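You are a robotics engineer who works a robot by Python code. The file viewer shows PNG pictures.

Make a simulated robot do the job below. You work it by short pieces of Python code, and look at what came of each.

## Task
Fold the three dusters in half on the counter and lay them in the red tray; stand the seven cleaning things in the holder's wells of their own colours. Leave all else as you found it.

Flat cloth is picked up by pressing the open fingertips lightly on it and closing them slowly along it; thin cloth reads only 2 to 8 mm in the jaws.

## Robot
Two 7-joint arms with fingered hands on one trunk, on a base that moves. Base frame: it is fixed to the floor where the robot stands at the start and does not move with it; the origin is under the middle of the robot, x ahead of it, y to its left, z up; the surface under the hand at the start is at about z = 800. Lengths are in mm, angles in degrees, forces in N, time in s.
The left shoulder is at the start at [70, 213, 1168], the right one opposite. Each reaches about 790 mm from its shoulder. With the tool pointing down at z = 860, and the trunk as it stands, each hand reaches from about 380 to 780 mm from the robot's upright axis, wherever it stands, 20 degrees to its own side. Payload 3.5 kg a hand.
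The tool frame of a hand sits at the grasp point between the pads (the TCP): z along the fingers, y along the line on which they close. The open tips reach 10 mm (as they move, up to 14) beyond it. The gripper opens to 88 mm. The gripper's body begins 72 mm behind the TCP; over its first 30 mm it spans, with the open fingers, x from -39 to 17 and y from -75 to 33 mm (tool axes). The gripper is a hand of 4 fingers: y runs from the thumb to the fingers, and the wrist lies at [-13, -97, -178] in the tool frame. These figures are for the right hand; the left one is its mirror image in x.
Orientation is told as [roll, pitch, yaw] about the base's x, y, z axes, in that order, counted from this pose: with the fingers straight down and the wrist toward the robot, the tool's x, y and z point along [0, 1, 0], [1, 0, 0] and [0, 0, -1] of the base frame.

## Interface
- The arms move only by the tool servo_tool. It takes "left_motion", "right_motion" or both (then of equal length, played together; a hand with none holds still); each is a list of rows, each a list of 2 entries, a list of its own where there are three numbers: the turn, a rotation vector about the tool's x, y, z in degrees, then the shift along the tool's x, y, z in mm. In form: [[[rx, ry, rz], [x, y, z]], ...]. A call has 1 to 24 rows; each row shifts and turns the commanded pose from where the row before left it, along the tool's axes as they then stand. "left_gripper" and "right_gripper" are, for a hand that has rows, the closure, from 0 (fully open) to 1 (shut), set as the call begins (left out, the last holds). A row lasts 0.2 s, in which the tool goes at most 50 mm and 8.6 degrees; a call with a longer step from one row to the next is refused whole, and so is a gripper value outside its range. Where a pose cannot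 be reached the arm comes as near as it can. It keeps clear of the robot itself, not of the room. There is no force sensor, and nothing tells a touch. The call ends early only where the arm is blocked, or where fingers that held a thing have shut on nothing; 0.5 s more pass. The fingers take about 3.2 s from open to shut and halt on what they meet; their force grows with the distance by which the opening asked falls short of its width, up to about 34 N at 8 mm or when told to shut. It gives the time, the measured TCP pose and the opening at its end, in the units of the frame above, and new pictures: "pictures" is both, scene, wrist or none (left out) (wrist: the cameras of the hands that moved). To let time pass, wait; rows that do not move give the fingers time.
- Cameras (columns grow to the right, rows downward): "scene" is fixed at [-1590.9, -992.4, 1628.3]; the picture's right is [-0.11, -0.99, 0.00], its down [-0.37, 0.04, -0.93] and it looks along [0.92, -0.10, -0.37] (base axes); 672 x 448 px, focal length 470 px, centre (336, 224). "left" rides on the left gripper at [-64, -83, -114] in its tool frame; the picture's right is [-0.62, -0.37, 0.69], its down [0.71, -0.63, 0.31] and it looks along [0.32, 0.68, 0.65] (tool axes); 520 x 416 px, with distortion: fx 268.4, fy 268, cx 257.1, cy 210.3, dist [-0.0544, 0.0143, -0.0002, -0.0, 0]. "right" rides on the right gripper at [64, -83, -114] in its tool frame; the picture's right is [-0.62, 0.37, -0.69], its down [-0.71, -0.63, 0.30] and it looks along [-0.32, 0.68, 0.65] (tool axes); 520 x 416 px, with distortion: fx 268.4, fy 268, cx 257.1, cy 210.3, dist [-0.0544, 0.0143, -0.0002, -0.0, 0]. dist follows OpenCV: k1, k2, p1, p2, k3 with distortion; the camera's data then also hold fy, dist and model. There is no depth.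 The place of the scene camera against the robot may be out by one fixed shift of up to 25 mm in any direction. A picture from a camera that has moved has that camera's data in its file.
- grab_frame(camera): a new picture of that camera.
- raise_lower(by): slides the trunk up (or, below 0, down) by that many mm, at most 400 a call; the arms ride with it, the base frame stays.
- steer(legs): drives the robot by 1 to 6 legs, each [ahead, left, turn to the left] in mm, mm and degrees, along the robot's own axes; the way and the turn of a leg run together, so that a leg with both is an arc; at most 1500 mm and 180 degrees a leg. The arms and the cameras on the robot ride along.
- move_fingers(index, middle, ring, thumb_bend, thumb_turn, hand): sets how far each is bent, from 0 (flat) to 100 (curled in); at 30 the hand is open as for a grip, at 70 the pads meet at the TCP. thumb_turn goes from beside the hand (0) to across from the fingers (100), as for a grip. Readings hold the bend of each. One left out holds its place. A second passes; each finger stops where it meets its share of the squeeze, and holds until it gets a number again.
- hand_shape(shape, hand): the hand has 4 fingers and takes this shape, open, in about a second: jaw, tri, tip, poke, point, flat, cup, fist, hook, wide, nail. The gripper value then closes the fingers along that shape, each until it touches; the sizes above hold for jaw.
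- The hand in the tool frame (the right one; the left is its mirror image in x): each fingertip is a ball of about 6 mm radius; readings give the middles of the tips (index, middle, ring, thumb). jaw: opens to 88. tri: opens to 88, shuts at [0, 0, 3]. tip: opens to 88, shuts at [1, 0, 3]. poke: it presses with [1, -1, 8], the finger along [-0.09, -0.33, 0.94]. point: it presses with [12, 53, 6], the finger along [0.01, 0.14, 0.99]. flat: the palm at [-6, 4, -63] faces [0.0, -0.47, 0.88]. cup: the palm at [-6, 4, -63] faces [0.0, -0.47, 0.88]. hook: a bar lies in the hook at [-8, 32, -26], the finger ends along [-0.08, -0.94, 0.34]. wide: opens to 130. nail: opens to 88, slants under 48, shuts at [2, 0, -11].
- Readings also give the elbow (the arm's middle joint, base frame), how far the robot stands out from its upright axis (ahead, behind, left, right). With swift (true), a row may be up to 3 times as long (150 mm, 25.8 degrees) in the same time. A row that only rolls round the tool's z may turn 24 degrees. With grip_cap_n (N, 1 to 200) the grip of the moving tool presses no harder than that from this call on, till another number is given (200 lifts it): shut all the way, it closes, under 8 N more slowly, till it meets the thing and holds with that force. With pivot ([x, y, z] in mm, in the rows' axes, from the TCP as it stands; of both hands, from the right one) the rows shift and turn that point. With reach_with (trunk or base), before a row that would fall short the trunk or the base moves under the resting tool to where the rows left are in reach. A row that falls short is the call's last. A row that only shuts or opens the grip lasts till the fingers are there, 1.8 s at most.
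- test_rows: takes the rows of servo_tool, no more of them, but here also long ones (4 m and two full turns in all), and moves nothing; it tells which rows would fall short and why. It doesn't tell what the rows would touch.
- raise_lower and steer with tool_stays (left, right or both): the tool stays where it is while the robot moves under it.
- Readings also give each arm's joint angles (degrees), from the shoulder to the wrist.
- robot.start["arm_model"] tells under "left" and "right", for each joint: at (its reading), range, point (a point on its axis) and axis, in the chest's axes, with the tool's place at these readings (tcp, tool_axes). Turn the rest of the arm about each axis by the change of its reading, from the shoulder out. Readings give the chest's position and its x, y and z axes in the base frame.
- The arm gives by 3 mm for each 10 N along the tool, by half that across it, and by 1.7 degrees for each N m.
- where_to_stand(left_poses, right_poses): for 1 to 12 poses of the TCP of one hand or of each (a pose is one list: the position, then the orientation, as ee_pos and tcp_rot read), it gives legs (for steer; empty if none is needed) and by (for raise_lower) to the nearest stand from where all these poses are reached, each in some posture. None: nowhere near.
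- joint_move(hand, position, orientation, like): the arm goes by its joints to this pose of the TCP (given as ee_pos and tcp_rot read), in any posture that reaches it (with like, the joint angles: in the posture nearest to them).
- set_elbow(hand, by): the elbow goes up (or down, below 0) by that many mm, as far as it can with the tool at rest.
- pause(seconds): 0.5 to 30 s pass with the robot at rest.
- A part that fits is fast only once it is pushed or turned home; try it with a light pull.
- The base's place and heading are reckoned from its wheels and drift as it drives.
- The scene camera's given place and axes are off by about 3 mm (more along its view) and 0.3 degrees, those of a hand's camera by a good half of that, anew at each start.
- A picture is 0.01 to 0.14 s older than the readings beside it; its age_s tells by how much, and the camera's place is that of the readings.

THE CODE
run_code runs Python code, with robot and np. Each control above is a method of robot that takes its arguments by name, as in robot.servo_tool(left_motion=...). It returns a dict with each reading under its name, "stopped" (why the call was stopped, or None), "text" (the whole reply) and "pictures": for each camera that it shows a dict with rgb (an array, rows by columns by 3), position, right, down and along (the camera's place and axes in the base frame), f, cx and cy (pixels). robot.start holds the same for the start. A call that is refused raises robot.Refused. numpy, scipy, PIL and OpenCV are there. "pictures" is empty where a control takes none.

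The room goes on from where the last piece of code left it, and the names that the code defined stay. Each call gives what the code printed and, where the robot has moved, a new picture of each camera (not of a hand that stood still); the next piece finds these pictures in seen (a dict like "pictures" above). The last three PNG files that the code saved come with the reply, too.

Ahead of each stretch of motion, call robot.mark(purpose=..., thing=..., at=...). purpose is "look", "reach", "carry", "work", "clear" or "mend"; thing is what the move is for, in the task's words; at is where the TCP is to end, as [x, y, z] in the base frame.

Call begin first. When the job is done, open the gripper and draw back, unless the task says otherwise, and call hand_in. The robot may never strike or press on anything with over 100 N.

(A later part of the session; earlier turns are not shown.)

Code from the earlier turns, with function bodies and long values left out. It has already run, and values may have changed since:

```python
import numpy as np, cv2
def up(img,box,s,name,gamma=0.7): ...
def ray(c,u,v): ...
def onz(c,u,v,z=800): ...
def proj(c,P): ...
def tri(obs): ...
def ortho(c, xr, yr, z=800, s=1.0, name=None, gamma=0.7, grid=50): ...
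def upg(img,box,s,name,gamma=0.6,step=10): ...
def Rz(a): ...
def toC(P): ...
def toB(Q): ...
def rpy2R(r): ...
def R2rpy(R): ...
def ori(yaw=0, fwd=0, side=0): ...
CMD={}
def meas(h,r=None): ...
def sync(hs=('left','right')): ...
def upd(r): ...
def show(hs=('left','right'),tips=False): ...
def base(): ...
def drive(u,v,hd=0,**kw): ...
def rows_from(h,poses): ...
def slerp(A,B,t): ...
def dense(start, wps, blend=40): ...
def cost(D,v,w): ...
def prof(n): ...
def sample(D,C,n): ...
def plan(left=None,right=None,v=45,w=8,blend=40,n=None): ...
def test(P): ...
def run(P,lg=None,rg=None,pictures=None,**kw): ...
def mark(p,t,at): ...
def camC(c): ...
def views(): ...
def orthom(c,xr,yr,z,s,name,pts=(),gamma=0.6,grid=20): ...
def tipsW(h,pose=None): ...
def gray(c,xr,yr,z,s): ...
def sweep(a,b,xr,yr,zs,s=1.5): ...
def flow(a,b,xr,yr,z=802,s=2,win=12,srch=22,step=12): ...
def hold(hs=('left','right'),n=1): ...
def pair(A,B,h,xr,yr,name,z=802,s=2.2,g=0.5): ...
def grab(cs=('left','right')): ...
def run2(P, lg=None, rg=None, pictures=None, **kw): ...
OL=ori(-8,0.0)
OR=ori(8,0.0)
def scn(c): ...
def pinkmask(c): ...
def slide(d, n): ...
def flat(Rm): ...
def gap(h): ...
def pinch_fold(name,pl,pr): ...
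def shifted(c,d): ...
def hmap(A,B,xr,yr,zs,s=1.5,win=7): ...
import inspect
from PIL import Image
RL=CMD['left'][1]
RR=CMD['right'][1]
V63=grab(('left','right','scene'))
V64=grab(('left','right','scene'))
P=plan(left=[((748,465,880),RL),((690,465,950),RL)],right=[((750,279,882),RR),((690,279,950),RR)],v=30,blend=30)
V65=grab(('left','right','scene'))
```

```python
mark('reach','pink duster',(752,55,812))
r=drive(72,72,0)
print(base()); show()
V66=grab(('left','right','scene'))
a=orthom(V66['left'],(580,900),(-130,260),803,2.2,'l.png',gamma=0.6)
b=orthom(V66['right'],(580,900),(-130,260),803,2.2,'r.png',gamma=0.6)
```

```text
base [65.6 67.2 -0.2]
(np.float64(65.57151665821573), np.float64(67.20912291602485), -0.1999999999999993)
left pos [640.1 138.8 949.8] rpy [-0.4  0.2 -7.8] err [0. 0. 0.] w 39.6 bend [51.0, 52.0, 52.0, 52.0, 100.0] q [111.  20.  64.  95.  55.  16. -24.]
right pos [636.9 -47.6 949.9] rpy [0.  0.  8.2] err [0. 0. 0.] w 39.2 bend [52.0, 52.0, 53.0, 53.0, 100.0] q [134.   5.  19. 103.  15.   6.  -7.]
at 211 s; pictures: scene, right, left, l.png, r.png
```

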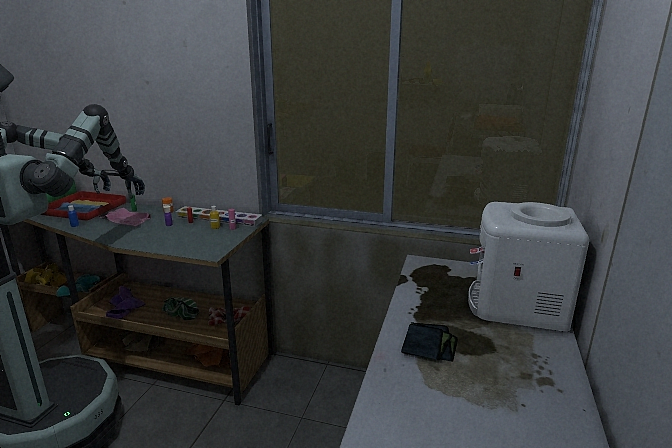

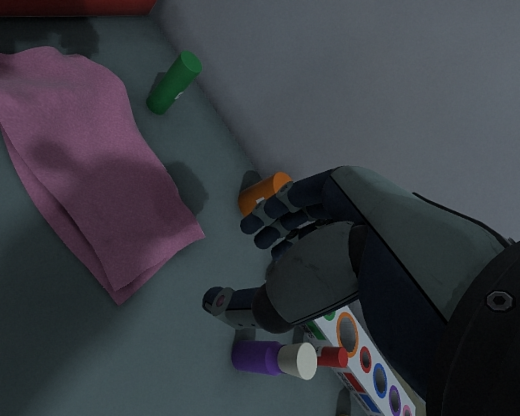

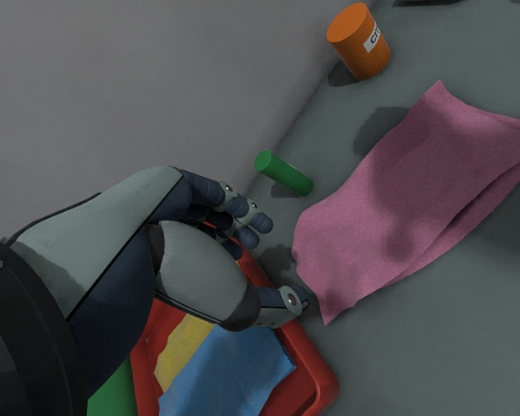

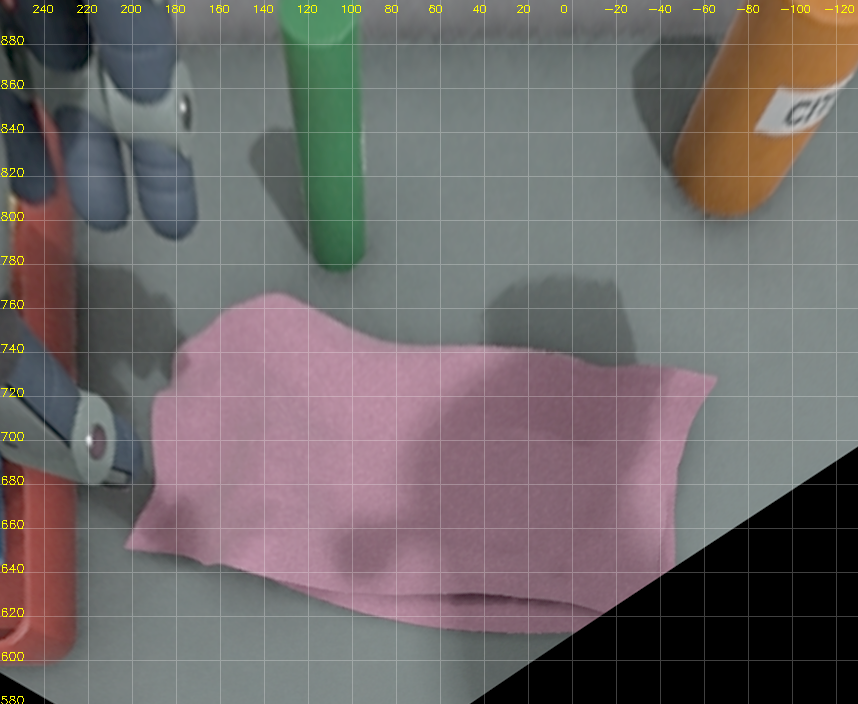

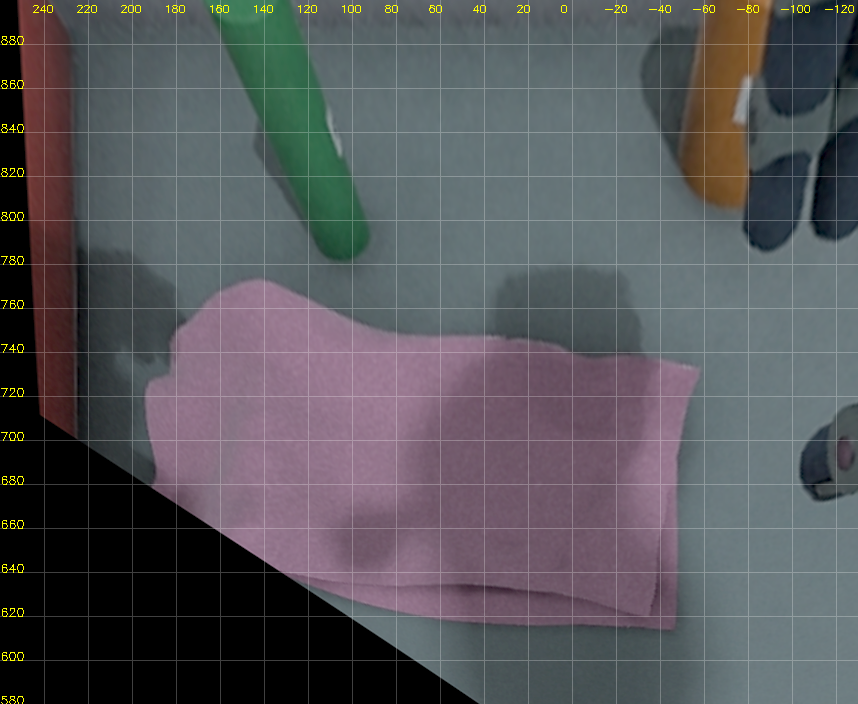

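```python
import dis
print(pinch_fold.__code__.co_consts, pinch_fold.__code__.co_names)
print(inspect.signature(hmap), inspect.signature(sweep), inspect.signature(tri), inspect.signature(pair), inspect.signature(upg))
Image.fromarray(np.hstack([V66['left']['rgb'][60:340,260:520],V66['right']['rgb'][30:310,0:260]])).resize((1560,840),Image.LANCZOS).point(lambda x:255*(x/255)**0.7).save('a.png')
print(tri([(V66['left'],440,80),(V66['right'],205,237)]))
```

```text
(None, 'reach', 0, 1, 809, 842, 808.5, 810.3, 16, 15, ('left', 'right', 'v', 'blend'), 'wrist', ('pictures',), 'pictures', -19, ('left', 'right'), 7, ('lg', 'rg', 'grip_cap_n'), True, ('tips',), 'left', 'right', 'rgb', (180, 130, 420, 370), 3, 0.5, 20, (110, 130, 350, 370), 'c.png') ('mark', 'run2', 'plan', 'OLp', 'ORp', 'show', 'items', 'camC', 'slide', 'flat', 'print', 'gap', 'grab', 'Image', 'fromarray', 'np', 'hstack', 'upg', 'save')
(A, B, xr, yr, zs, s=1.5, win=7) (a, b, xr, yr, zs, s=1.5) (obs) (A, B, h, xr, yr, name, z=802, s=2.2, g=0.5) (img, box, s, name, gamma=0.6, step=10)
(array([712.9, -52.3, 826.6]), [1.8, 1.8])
at 211 s; pictures: a.png
```

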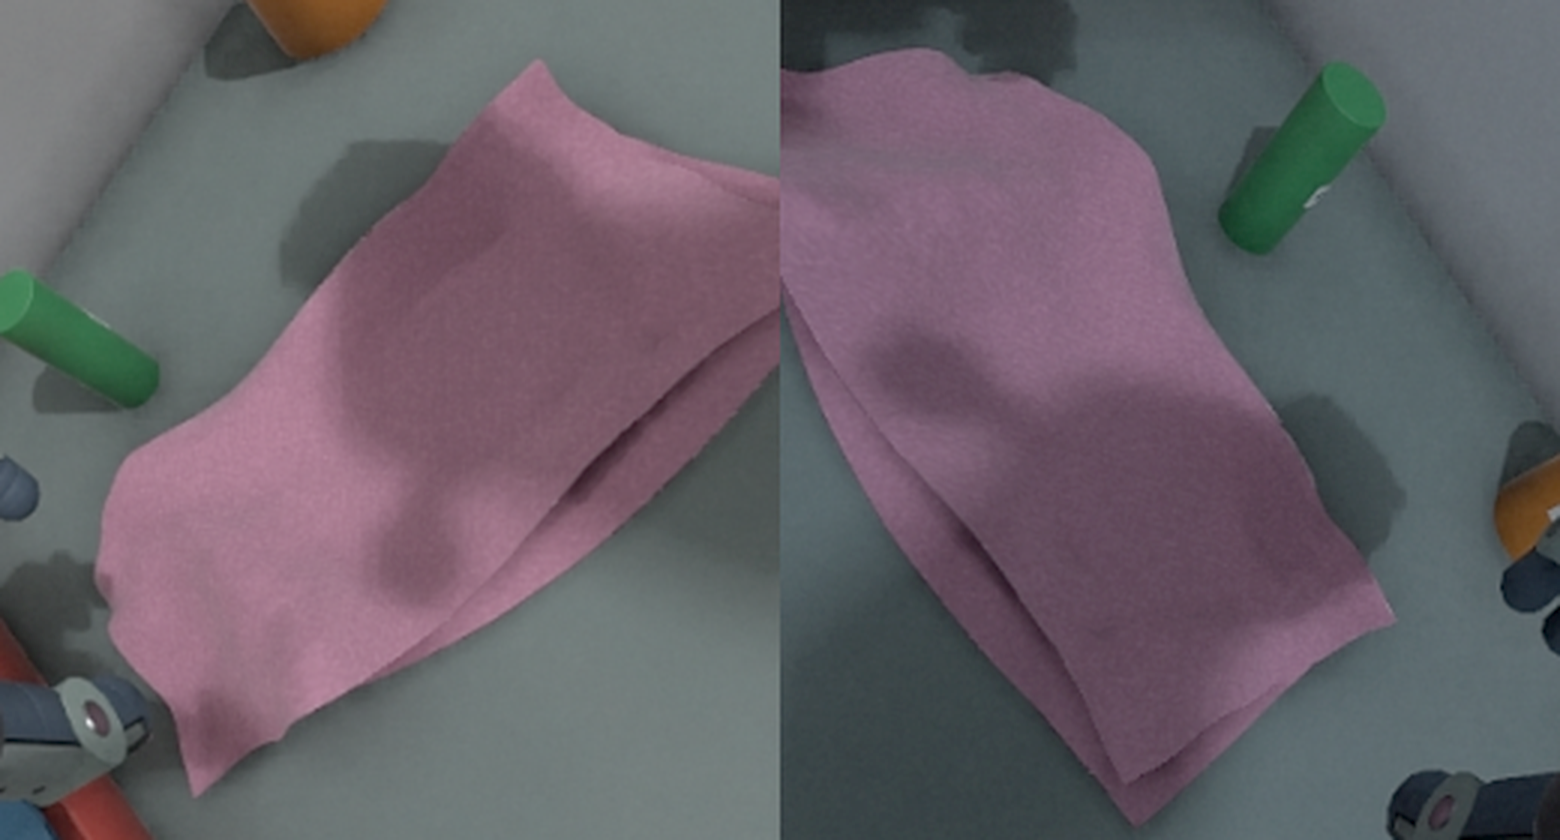

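```python
L,R_=V66['left'],V66['right']
# left-end features
def lp(x,y): return (260+x/3,60+y/3)
def rp(x,y): return ((x-780)/3,30+y/3)
for nm,a,b in [('bump',(130,458),(1150,160)),('notch',(96,578),(1010,75)),('n2',(108,628),(935,50))]:
    print(nm,tri([(L,*lp(*a)),(R_,*rp(*b))]))
try:
    out=hmap(L,R_,(620,800),(-70,210),np.arange(796,845,1.5))
    print(type(out), [getattr(o,'shape',None) for o in out] if isinstance(out,tuple) else out.shape)
except Exception as e: print(e)
upg(V66['scene']['rgb'],(90,185,170,235),14,'b.png',0.7,10)
```

```text
bump (array([751.6, 129.3, 822.9]), [3.0, 3.0])
notch (array([738.7, 177.7, 807. ]), [1.6, 1.6])
n2 (array([716.6, 185.4, 812.1]), [2.0, 2.0])
<class 'tuple'> [(270, 420), (270, 420)]
at 211 s; pictures: b.png
```

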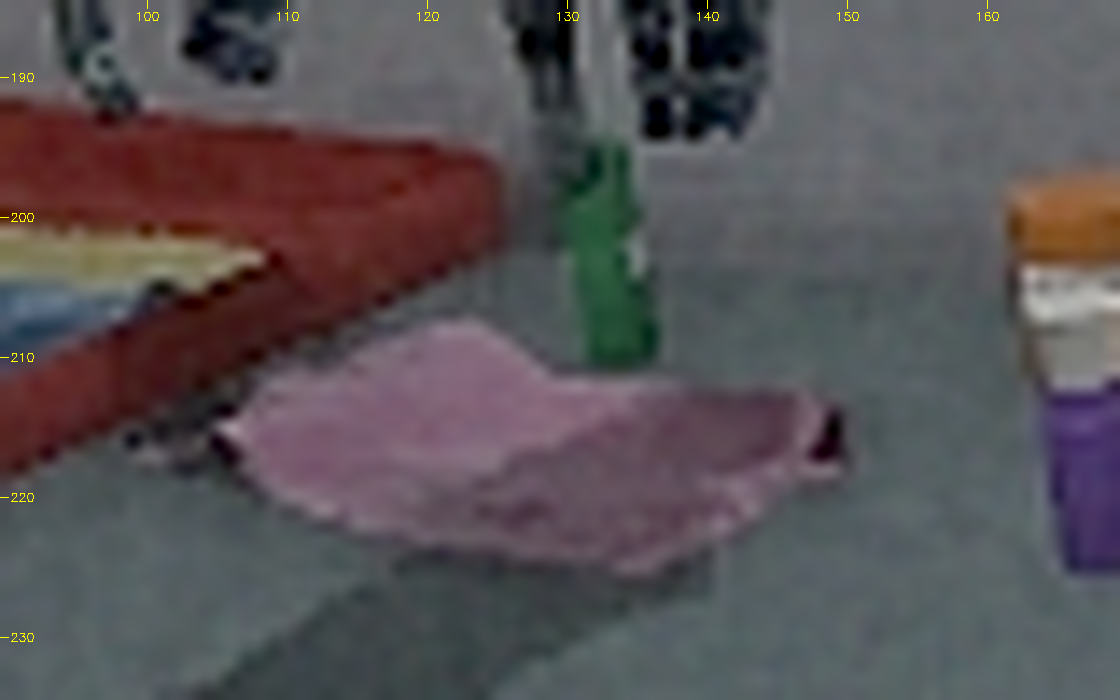

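```python
res=pinch_fold('pink duster',(748,156),(730,-19))
```

```text
left pos [747.8 153.5 809.1] rpy [ 0.2  0.9 -7.8] err [-0.2 -2.5  0.6] w 39.6 bend [51.0, 52.0, 52.0, 52.0, 100.0] q [ 88.   5.  53.  46.  33.   2. -44.]
right pos [729.9 -20.7 811.1] rpy [0.3 0.7 8.2] err [-0.1 -1.7  0.8] w 39.2 bend [52.0, 52.0, 53.0, 52.0, 100.0] q [100.  -4.  16.  60.  11.  -3. -11.]
left pos [728.5 157.8 809.7] rpy [ 0.1  0.9 -7.8] err [-0.7 -0.9  1.2] w 0.0 bend [70.0, 71.0, 72.0, 70.0, 100.0] q [ 90.   9.  53.  57.  34.   8. -42.]
   tips [[-5.7, 1.4, 2.2], [7.3, 0.4, 4.6], [23.1, -2.7, 0.9], [0.1, -10.0, 4.2]]
right pos [711.8 -22.4 812.4] rpy [0.3 0.6 8.2] err [ 0.6 -0.8  2.1] w 0.0 bend [69.0, 71.0, 72.0, 70.0, 100.0] q [103.  -4.  17.  68.  11.   2. -10.]
   tips [[3.9, 3.0, 3.7], [-10.0, 1.4, 5.8], [-23.1, -1.0, 0.1], [0.1, -9.8, 3.7]]
[12.9, 12.7] [13.4, 15.2]
at 217 s; pictures: scene, right, left, c.png
```

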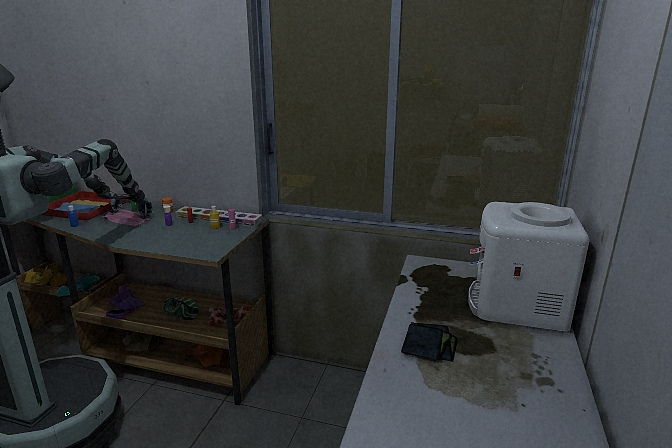

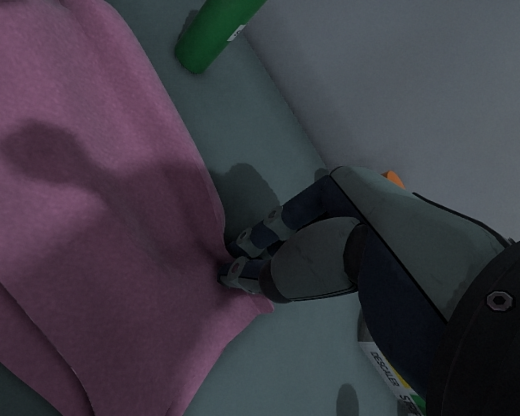

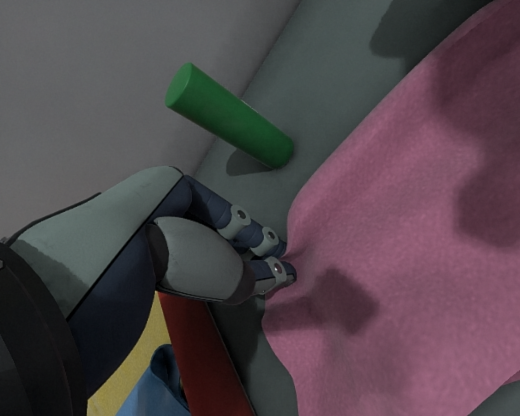

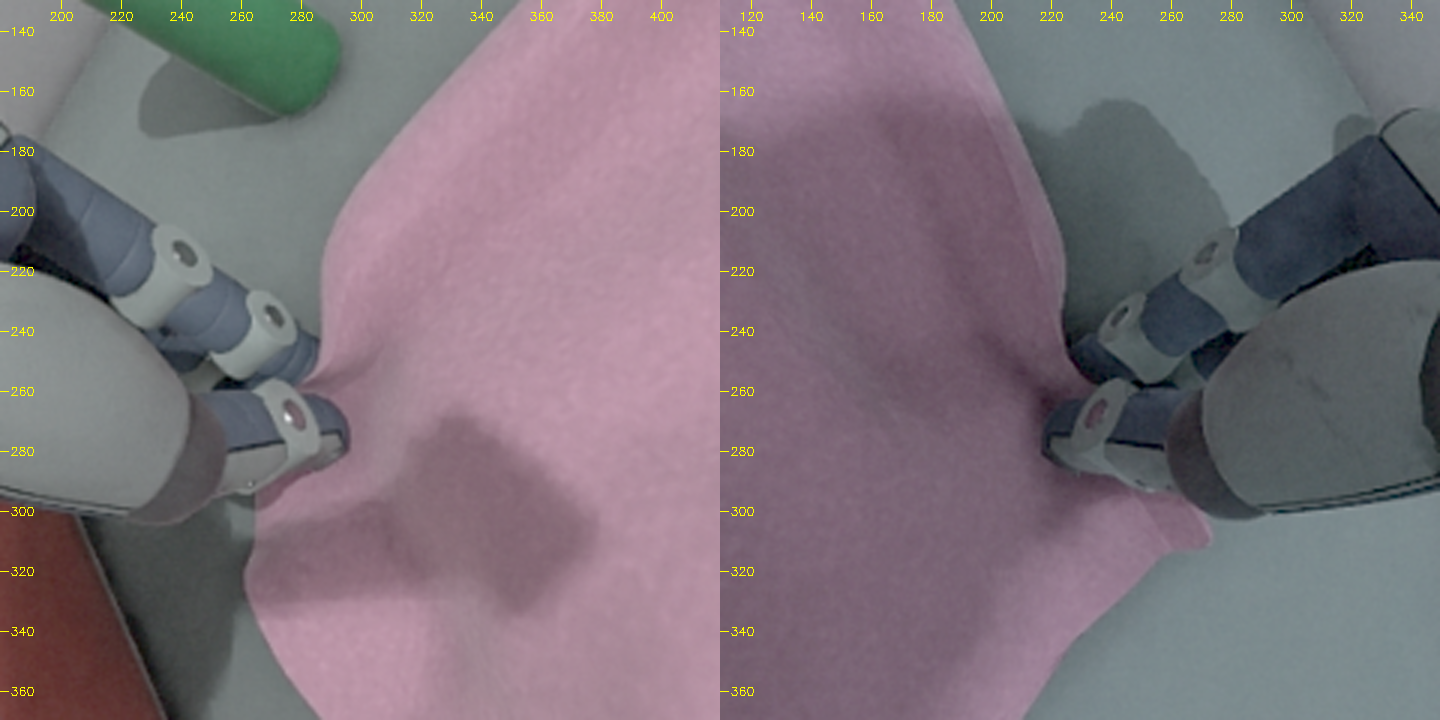

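```python
mark('carry','pink duster',(800,372,850))
RL=CMD['left'][1]; RR=CMD['right'][1]
P=plan(left=[((724,158,830),RL),((690,158,890),OL)],right=[((708,-22,832),RR),((684,-23,892),OR)],v=14,blend=15)
r=run2(P,pictures='wrist')
show(tips=True); print(gap('left'),gap('right'))
```

```text
left pos [689.2 156.1 890.9] rpy [ 0.1  0.  -7.8] err [-0.8 -1.9  0.9] w 0.0 bend [70.0, 71.0, 72.0, 70.0, 100.0] q [103.  18.  58.  80.  44.  15. -34.]
   tips [[-5.7, 1.4, 2.2], [7.3, 0.4, 4.6], [23.1, -2.7, 0.9], [0.1, -10.0, 4.2]]
right pos [683.8 -24.6 892.4] rpy [0.1 0.1 8.2] err [-0.2 -1.6  0.4] w 0.0 bend [69.0, 71.0, 72.0, 70.0, 100.0] q [120.  -1.  19.  86.  14.   3.  -7.]
   tips [[6.2, 3.4, 4.3], [-10.0, 1.4, 5.8], [-23.1, -1.0, 0.1], [0.0, -9.6, 4.0]]
[12.9, 12.7] [14.4, 15.0]
at 219 s; pictures: scene, right, left
```

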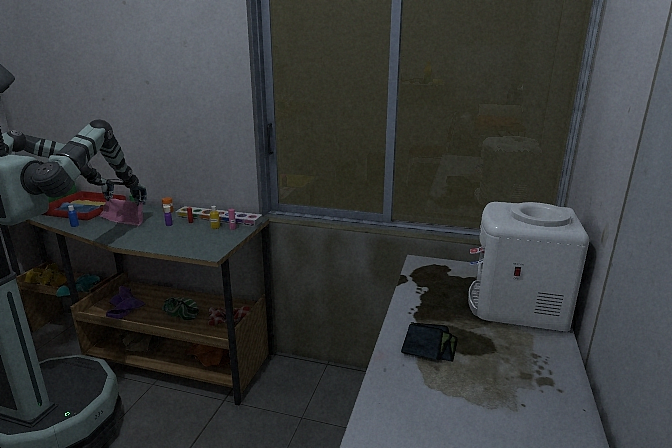

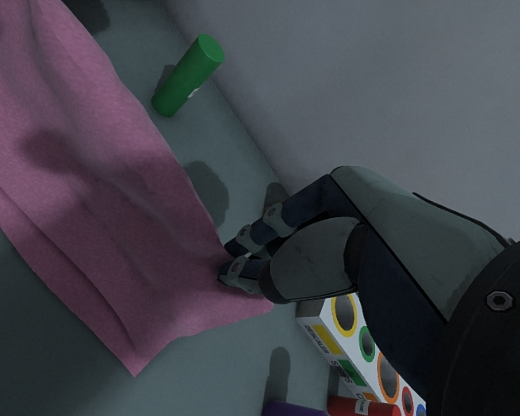

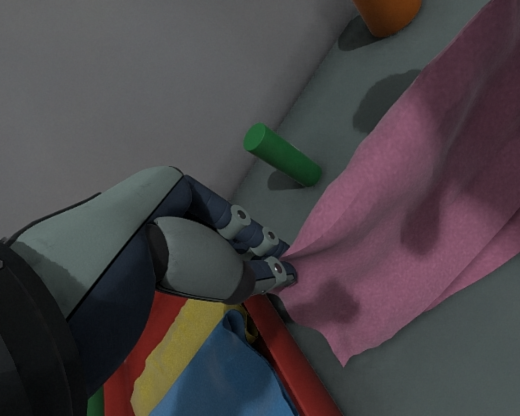

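```python
V67=grab(('left','right'))
P=plan(left=[((655,158,935),OL),((642,158,1000),OL)],right=[((655,-23,937),OR),((644,-23,1002),OR)],v=20,blend=25)
r=run2(P)
show(tips=True); print(gap('left'),gap('right'))
V68=grab(('left','right','scene'))
Image.fromarray(np.hstack([V68['left']['rgb'],V68['right']['rgb']])).resize((1560,624),Image.LANCZOS).point(lambda x:255*(x/255)**0.7).save('a.png')
upg(V68['scene']['rgb'],(50,150,190,240),8,'b.png',0.7,20)
```

```text
left pos [ 640.3  156.1 1001. ] rpy [ 0.  -0.2 -7.9] err [-1.7 -1.9  1. ] w 0.0 bend [70.0, 71.0, 72.0, 70.0, 100.0] q [118.  24.  65.  97.  58.  11. -25.]
   tips [[-5.7, 1.4, 2.2], [7.3, 0.4, 4.6], [23.1, -2.7, 0.9], [0.1, -10.0, 4.2]]
right pos [ 643.1  -25.3 1002.7] rpy [0.2 0.1 8.3] err [-0.9 -2.3  0.7] w 0.0 bend [69.0, 71.0, 72.0, 70.0, 100.0] q [140.   2.  22. 100.  17.  -3.  -5.]
   tips [[6.2, 3.4, 4.3], [-10.0, 1.4, 5.8], [-23.1, -1.0, 0.1], [0.0, -9.6, 4.0]]
[12.9, 12.7] [14.4, 15.0]
at 222 s; pictures: scene, right, left, a.png, b.png
```

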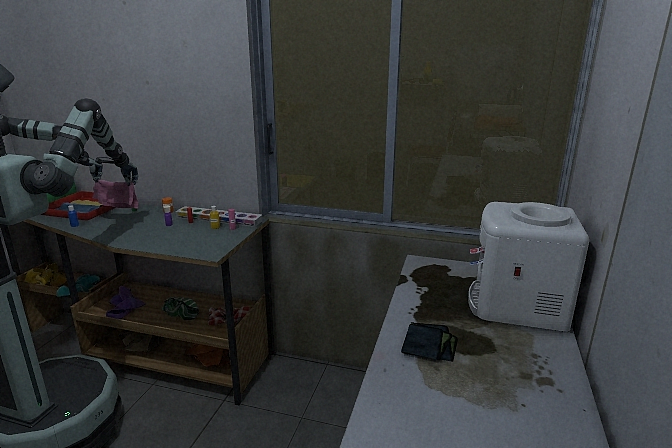

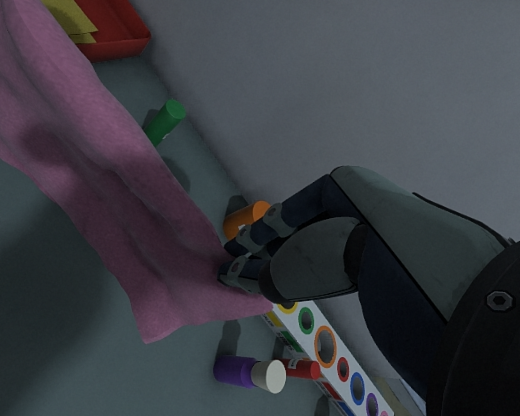

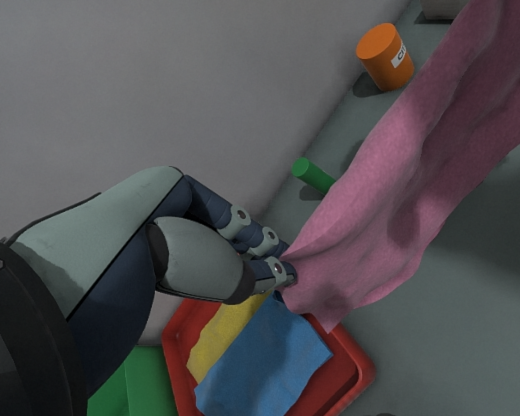

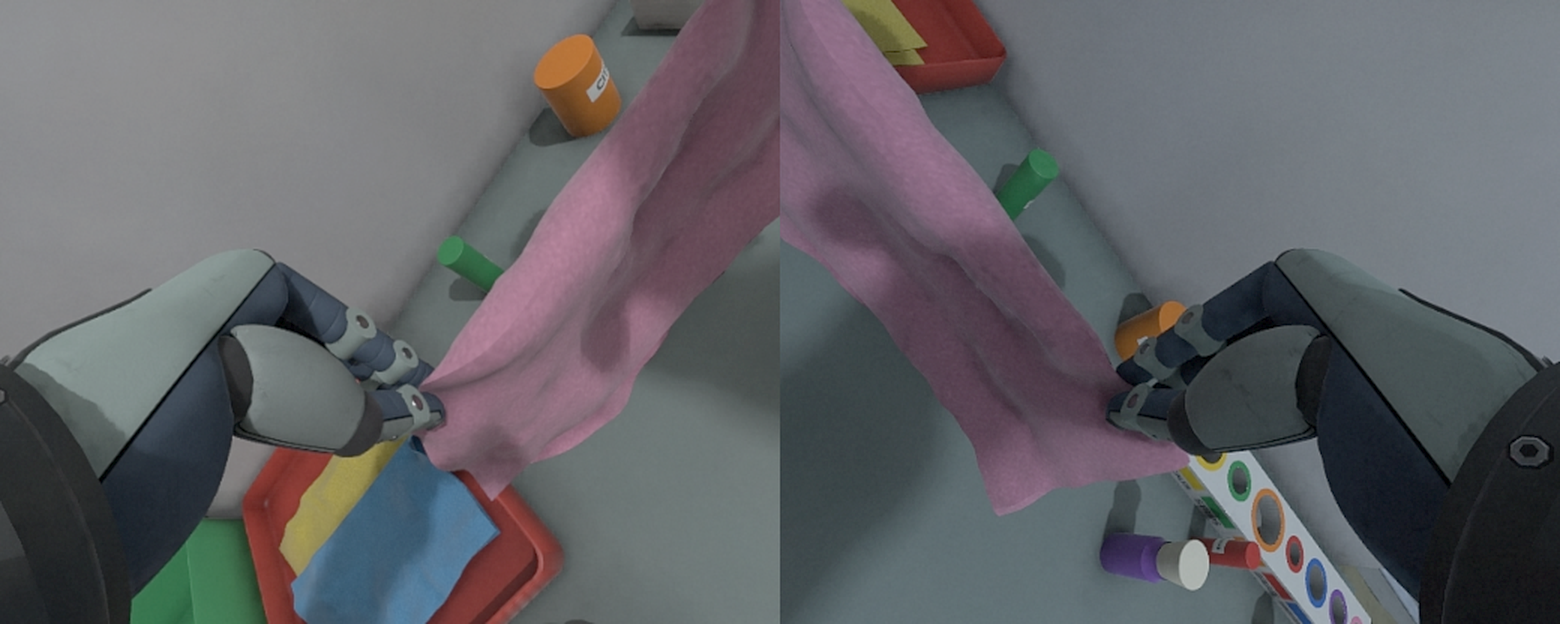

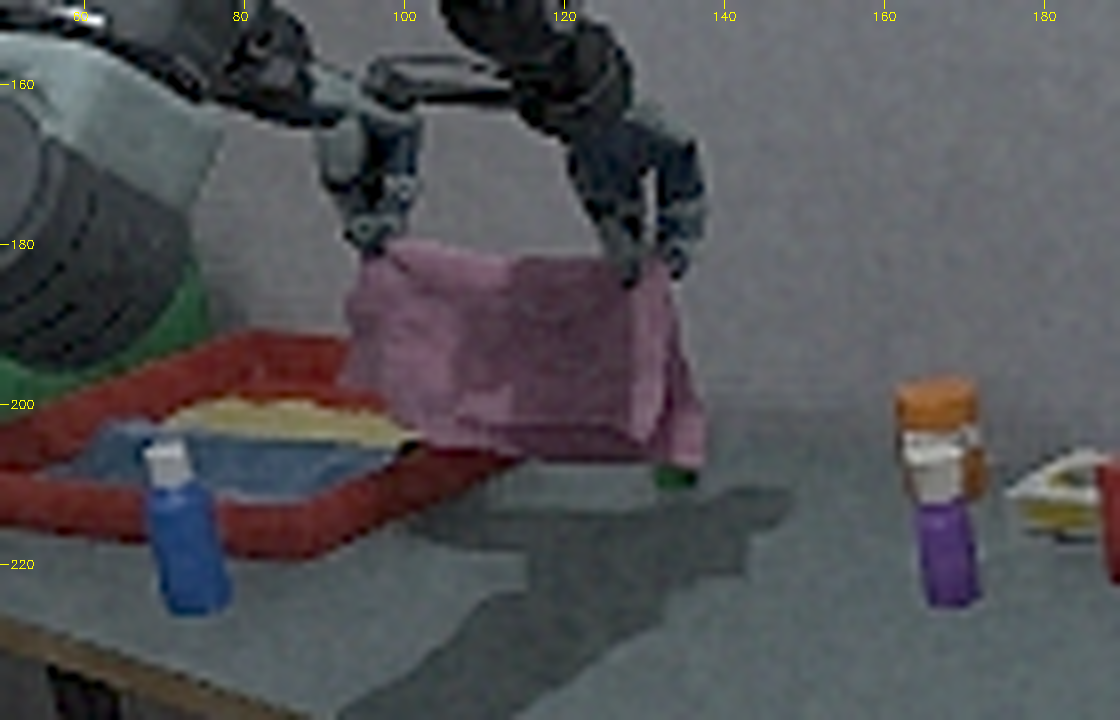

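```python
S=scn(V68['scene'])
print(tri([(V68['left'],331,332),(S,91.7,197.5)]))
print(tri([(V68['right'],147,343),(S,130,204.5)]))
print(tri([(V68['right'],275,307),(S,132.5,182)]))
for p in [(137.5,207.5),(120,207),(120,202.5),(100,205.5)]:
    # intersect with plane u=660
    a=onz(S,p[0],p[1],800); o=np.array(S['position']); d=np.array(a)-o
    print(p,[np.round(o+d*(uu-o[0])/d[0],0) for uu in (640,660)])
```

```text
(array([626.8, 189.4, 913. ]), [6.5, 6.5])
(array([605. , -49.9, 907.6]), [1.9, 1.9])
(array([ 638.5,  -58.2, 1007.8]), [0.1, 0.1])
(137.5, 207.5) [array([640., -61., 883.]), array([660., -44., 874.])]
(120, 207) [array([640.,  38., 876.]), array([660.,  56., 867.])]
(120, 202.5) [array([640.,  33., 899.]), array([660.,  51., 890.])]
(100, 205.5) [array([640., 154., 872.]), array([660., 173., 863.])]
at 222 s; pictures: none, as the robot has not moved
```

```python
r=drive(124,369,0)
print(base()); show(tips=True); print(gap('left'),gap('right'))
V69=grab(('left','right','scene'))
Image.fromarray(np.hstack([V69['left']['rgb'],V69['right']['rgb']])).resize((1560,624),Image.LANCZOS).point(lambda x:255*(x/255)**0.7).save('a.png')
a=orthom(V69['left'],(560,920),(180,560),836,2.0,'l.png',gamma=0.6)
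b=orthom(V69['right'],(560,920),(180,560),836,2.0,'r.png',gamma=0.6)
```

```text
base [124.7 367.4  -0.4]
(np.float64(124.69962719549049), np.float64(367.3860816325323), -0.3999999999999986)
left pos [ 701.4  451.5 1000.8] rpy [ 0.  -0.2 -8.2] err [0. 0. 0.] w 0.0 bend [70.0, 71.0, 72.0, 70.0, 100.0] q [118.  24.  65.  97.  58.  11. -25.]
   tips [[-5.7, 1.4, 2.2], [7.3, 0.4, 4.6], [23.1, -2.7, 0.9], [0.1, -10.0, 4.2]]
right pos [ 702.9  270.3 1002.3] rpy [-0.1  0.   7.5] err [0. 0. 0.] w 0.0 bend [69.0, 71.0, 72.0, 70.0, 100.0] q [140.   2.  22. 100.  17.  -3.  -4.]
   tips [[6.2, 3.4, 4.3], [-10.0, 1.4, 5.8], [-23.1, -1.0, 0.1], [0.0, -9.6, 4.0]]
[12.9, 12.7] [14.4, 15.0]
at 225 s; pictures: scene, right, left, a.png, l.png, r.png
```

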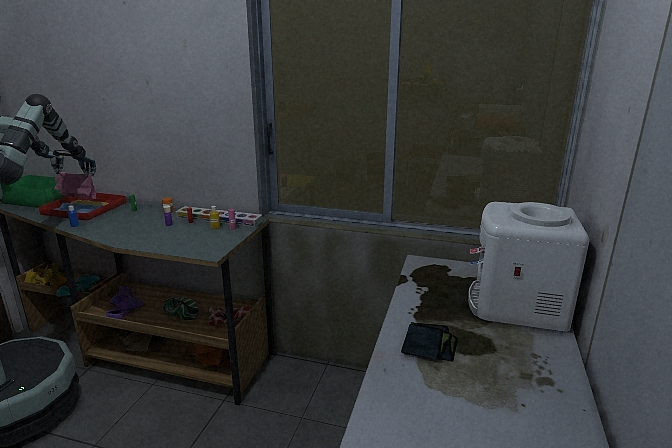

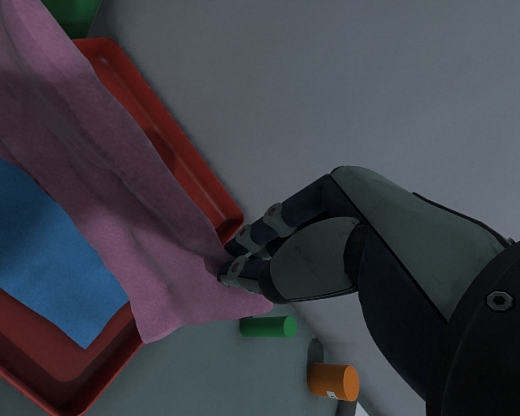

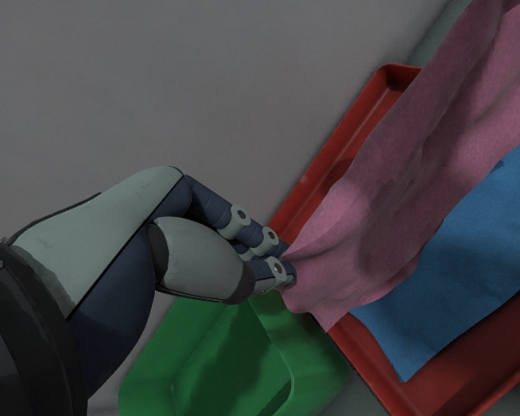

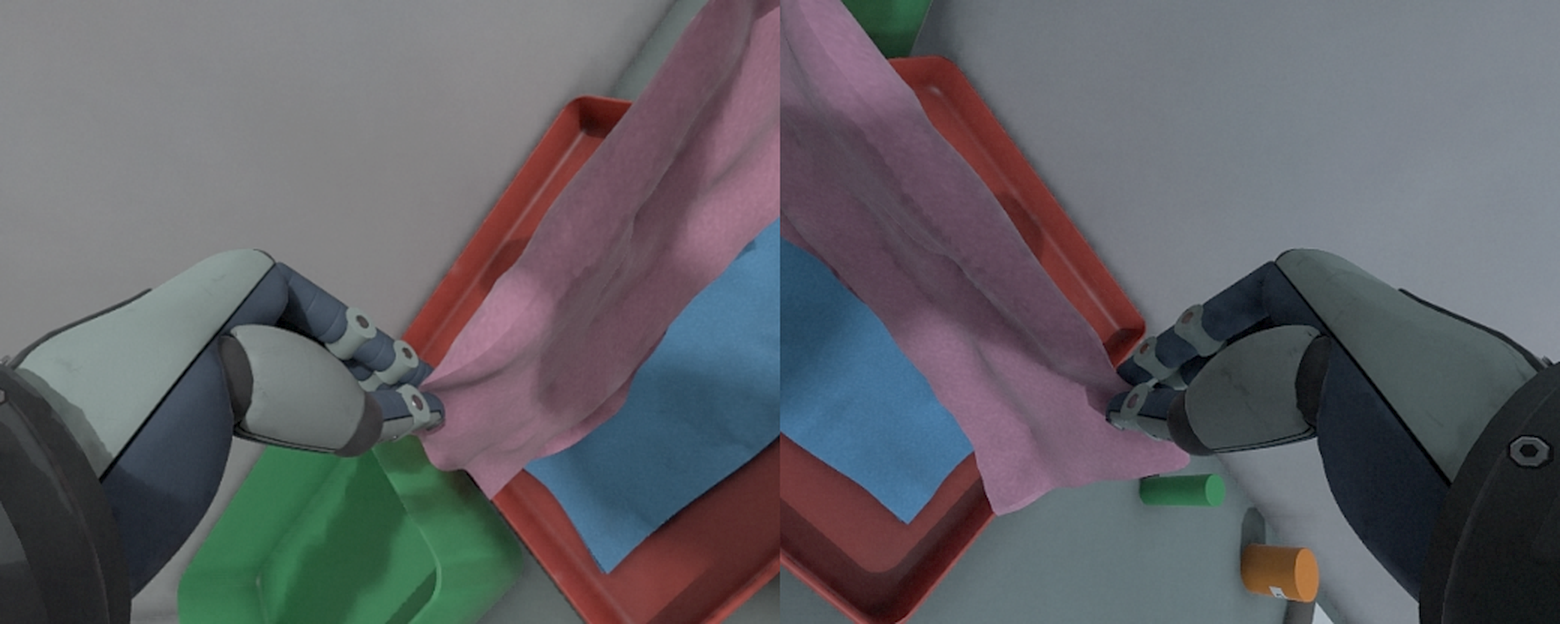

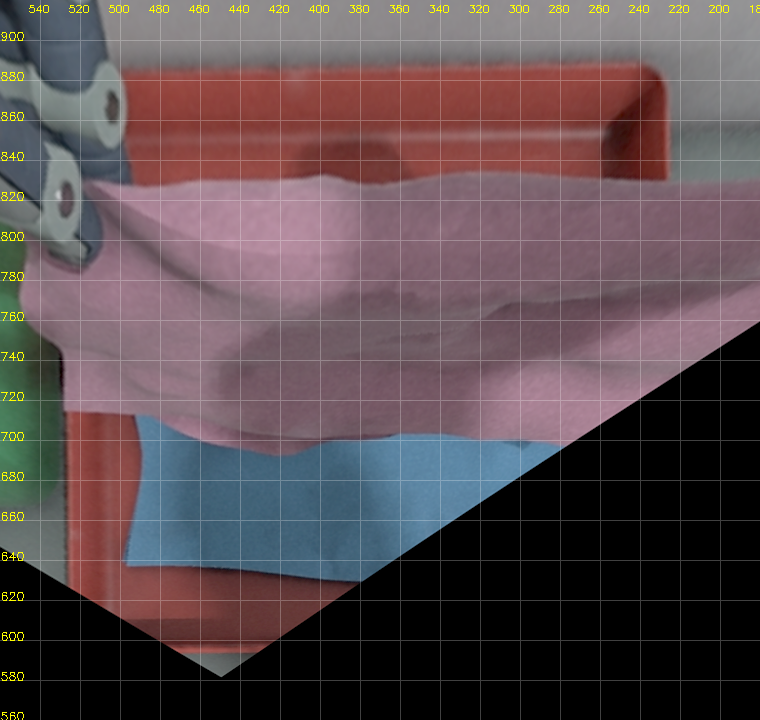

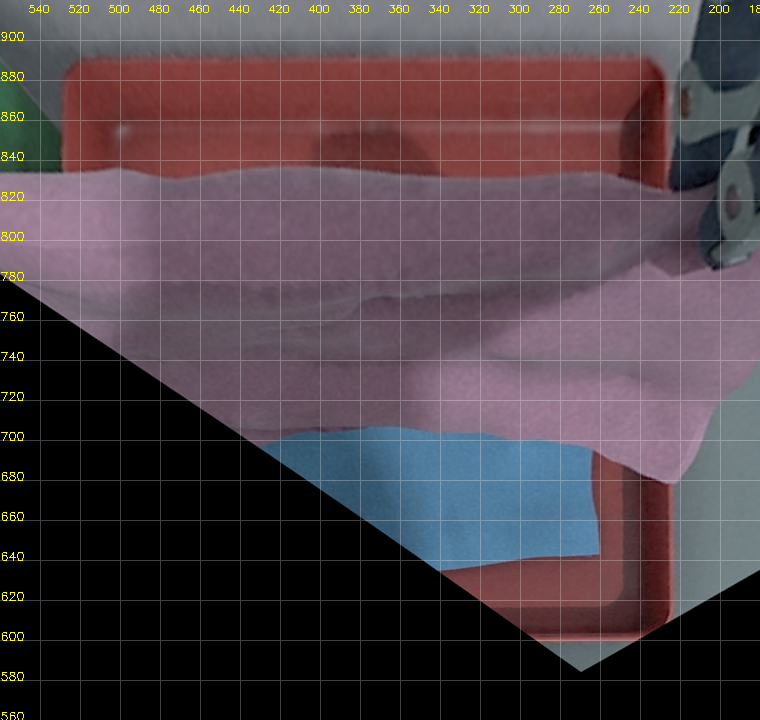

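```python
RL=CMD['left'][1]; RR=CMD['right'][1]
P=plan(left=[((710,467,965),RL),((716,467,942),RL),((732,467,918),RL),((778,467,882),RL),((808,467,850),RL)],
       right=[((713,286,967),RR),((719,286,944),RR),((735,286,920),RR),((781,286,884),RR),((811,286,852),RR)],v=18,blend=15)
t=test(P)
r=run2(P)
show(tips=True)
V70=grab(('left','right','scene'))
Image.fromarray(np.hstack([V70['left']['rgb'],V70['right']['rgb']])).resize((1560,624),Image.LANCZOS).point(lambda x:255*(x/255)**0.7).save('a.png')
upg(V70['scene']['rgb'],(0,150,170,250),7,'b.png',0.7,20)
```

```text
13 rows: every row is in reach
left fingertips at the last pose, as now bent (base frame): [[923.0, 115.0, 847.0], [929.0, 127.0, 846.0], [935.0, 142.0, 850.0], [916.0, 126.0, 846.0]]
right fingertips at the last pose, as now bent (base frame): [[863.0, -42.0, 848.0], [857.0, -57.0, 847.0], [852.0, -69.0, 852.0], [850.0, -45.0, 848.0]]
left pos [808.  465.9 849.8] rpy [ 0.  -0.2 -8.2] err [ 0.  -1.1 -0.2] w 0.0 bend [70.0, 71.0, 72.0, 70.0, 100.0] q [ 94.  11.  54.  56.  35.   4. -43.]
   tips [[-5.7, 1.4, 2.2], [7.3, 0.4, 4.6], [23.1, -2.7, 0.9], [0.1, -10.0, 4.2]]
right pos [811.2 286.1 852. ] rpy [ 0.1 -0.2  7.5] err [0.2 0.1 0. ] w 0.0 bend [69.0, 71.0, 72.0, 70.0, 100.0] q [103.  -7.  16.  56.  12.  -8.  -9.]
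   tips [[6.2, 3.4, 4.3], [-10.0, 1.4, 5.8], [-23.1, -1.0, 0.1], [0.0, -9.6, 4.0]]
at 228 s; pictures: scene, right, left, a.png, b.png
```

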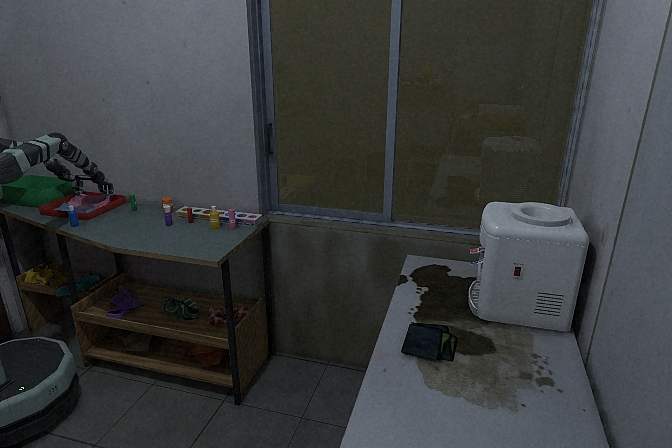

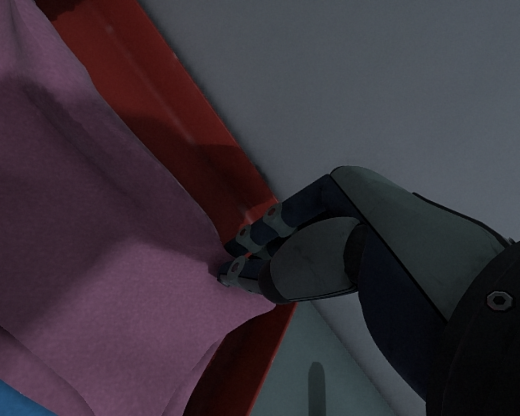

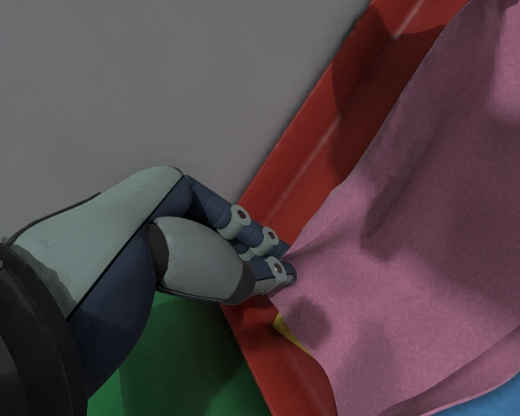

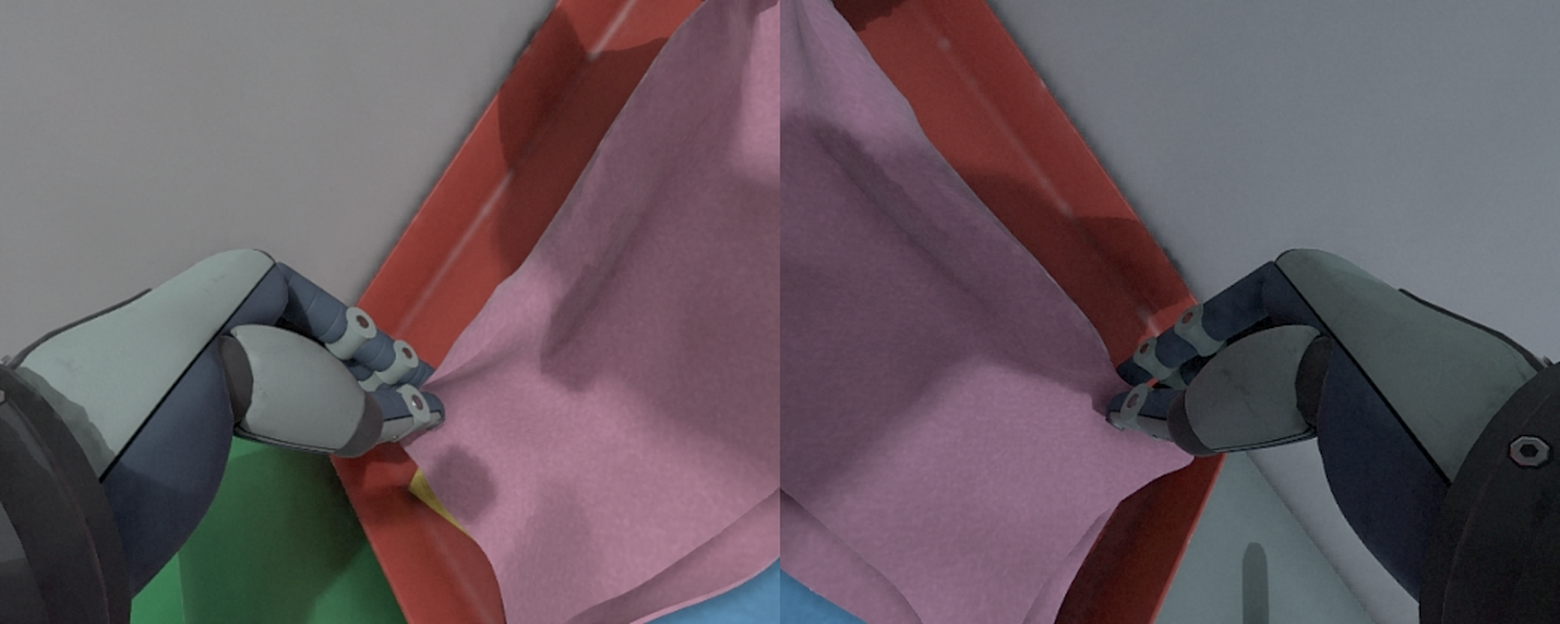

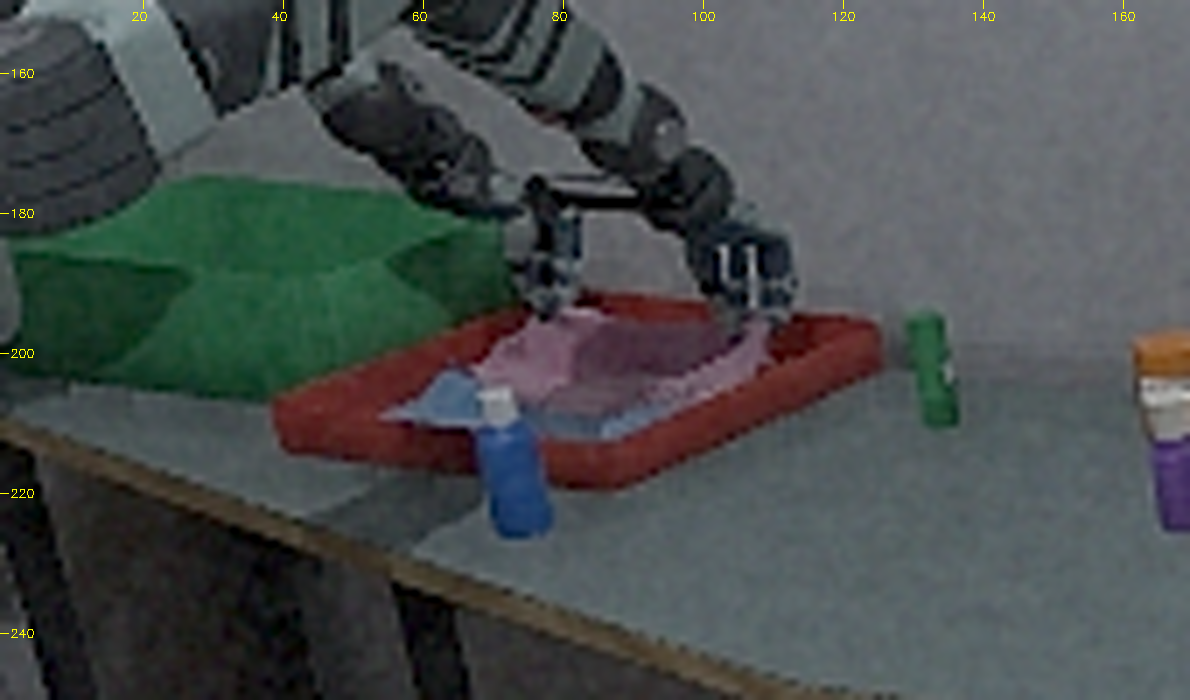

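```python
P=plan(left=[((813,467,828),RL)],right=[((816,286,830),RR)],n=2)
r=run2(P)
mark('clear','pink duster',(720,376,950))
r=run2(slide({'left':(2,0,3),'right':(2,0,3)},3),lg=0.55,rg=0.55)
show()
P=plan(left=[((812,467,885),RL),((715,467,955),RL)],right=[((815,286,887),RR),((715,286,955),RR)],v=30,blend=30)
r=run2(P)
show(tips=True)
V71=grab(('left','right','scene'))
Image.fromarray(np.hstack([V71['left']['rgb'],V71['right']['rgb']])).resize((1560,624),Image.LANCZOS).point(lambda x:255*(x/255)**0.7).save('a.png')
upg(V71['scene']['rgb'],(0,150,170,250),7,'b.png',0.7,20)
```

```text
left pos [815.6 466.  830.9] rpy [ 0.  -0.2 -8.2] err [ 0.6 -1.  -0.1] w 38.8 bend [52.0, 52.0, 52.0, 55.0, 100.0] q [ 91.   8.  52.  50.  33.   2. -44.]
right pos [818.8 285.5 833. ] rpy [ 0.1 -0.2  7.5] err [ 0.8 -0.5  0. ] w 38.4 bend [52.0, 52.0, 52.0, 54.0, 100.0] q [ 98.  -8.  15.  49.  12. -10. -10.]
left pos [715.  465.8 955.5] rpy [ 0.  -0.2 -8.2] err [-0.  -1.2  0.5] w 39.6 bend [52.0, 52.0, 52.0, 53.0, 100.0] q [113.  25.  61.  94.  51.  14. -29.]
   tips [[-4.5, 25.6, 3.3], [8.7, 25.6, 3.0], [22.7, 26.2, -0.8], [0.2, -26.1, 2.0]]
right pos [714.5 285.5 955.4] rpy [-0.2  0.1  7.5] err [-0.5 -0.5  0.4] w 39.2 bend [52.0, 52.0, 52.0, 52.0, 100.0] q [132.  -2.  22.  96.  16.   1.  -2.]
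   tips [[5.0, 25.0, 3.0], [-8.6, 26.4, 3.0], [-22.9, 26.3, -0.2], [0.1, -26.9, 2.5]]
at 233 s; pictures: scene, right, left, a.png, b.png
```

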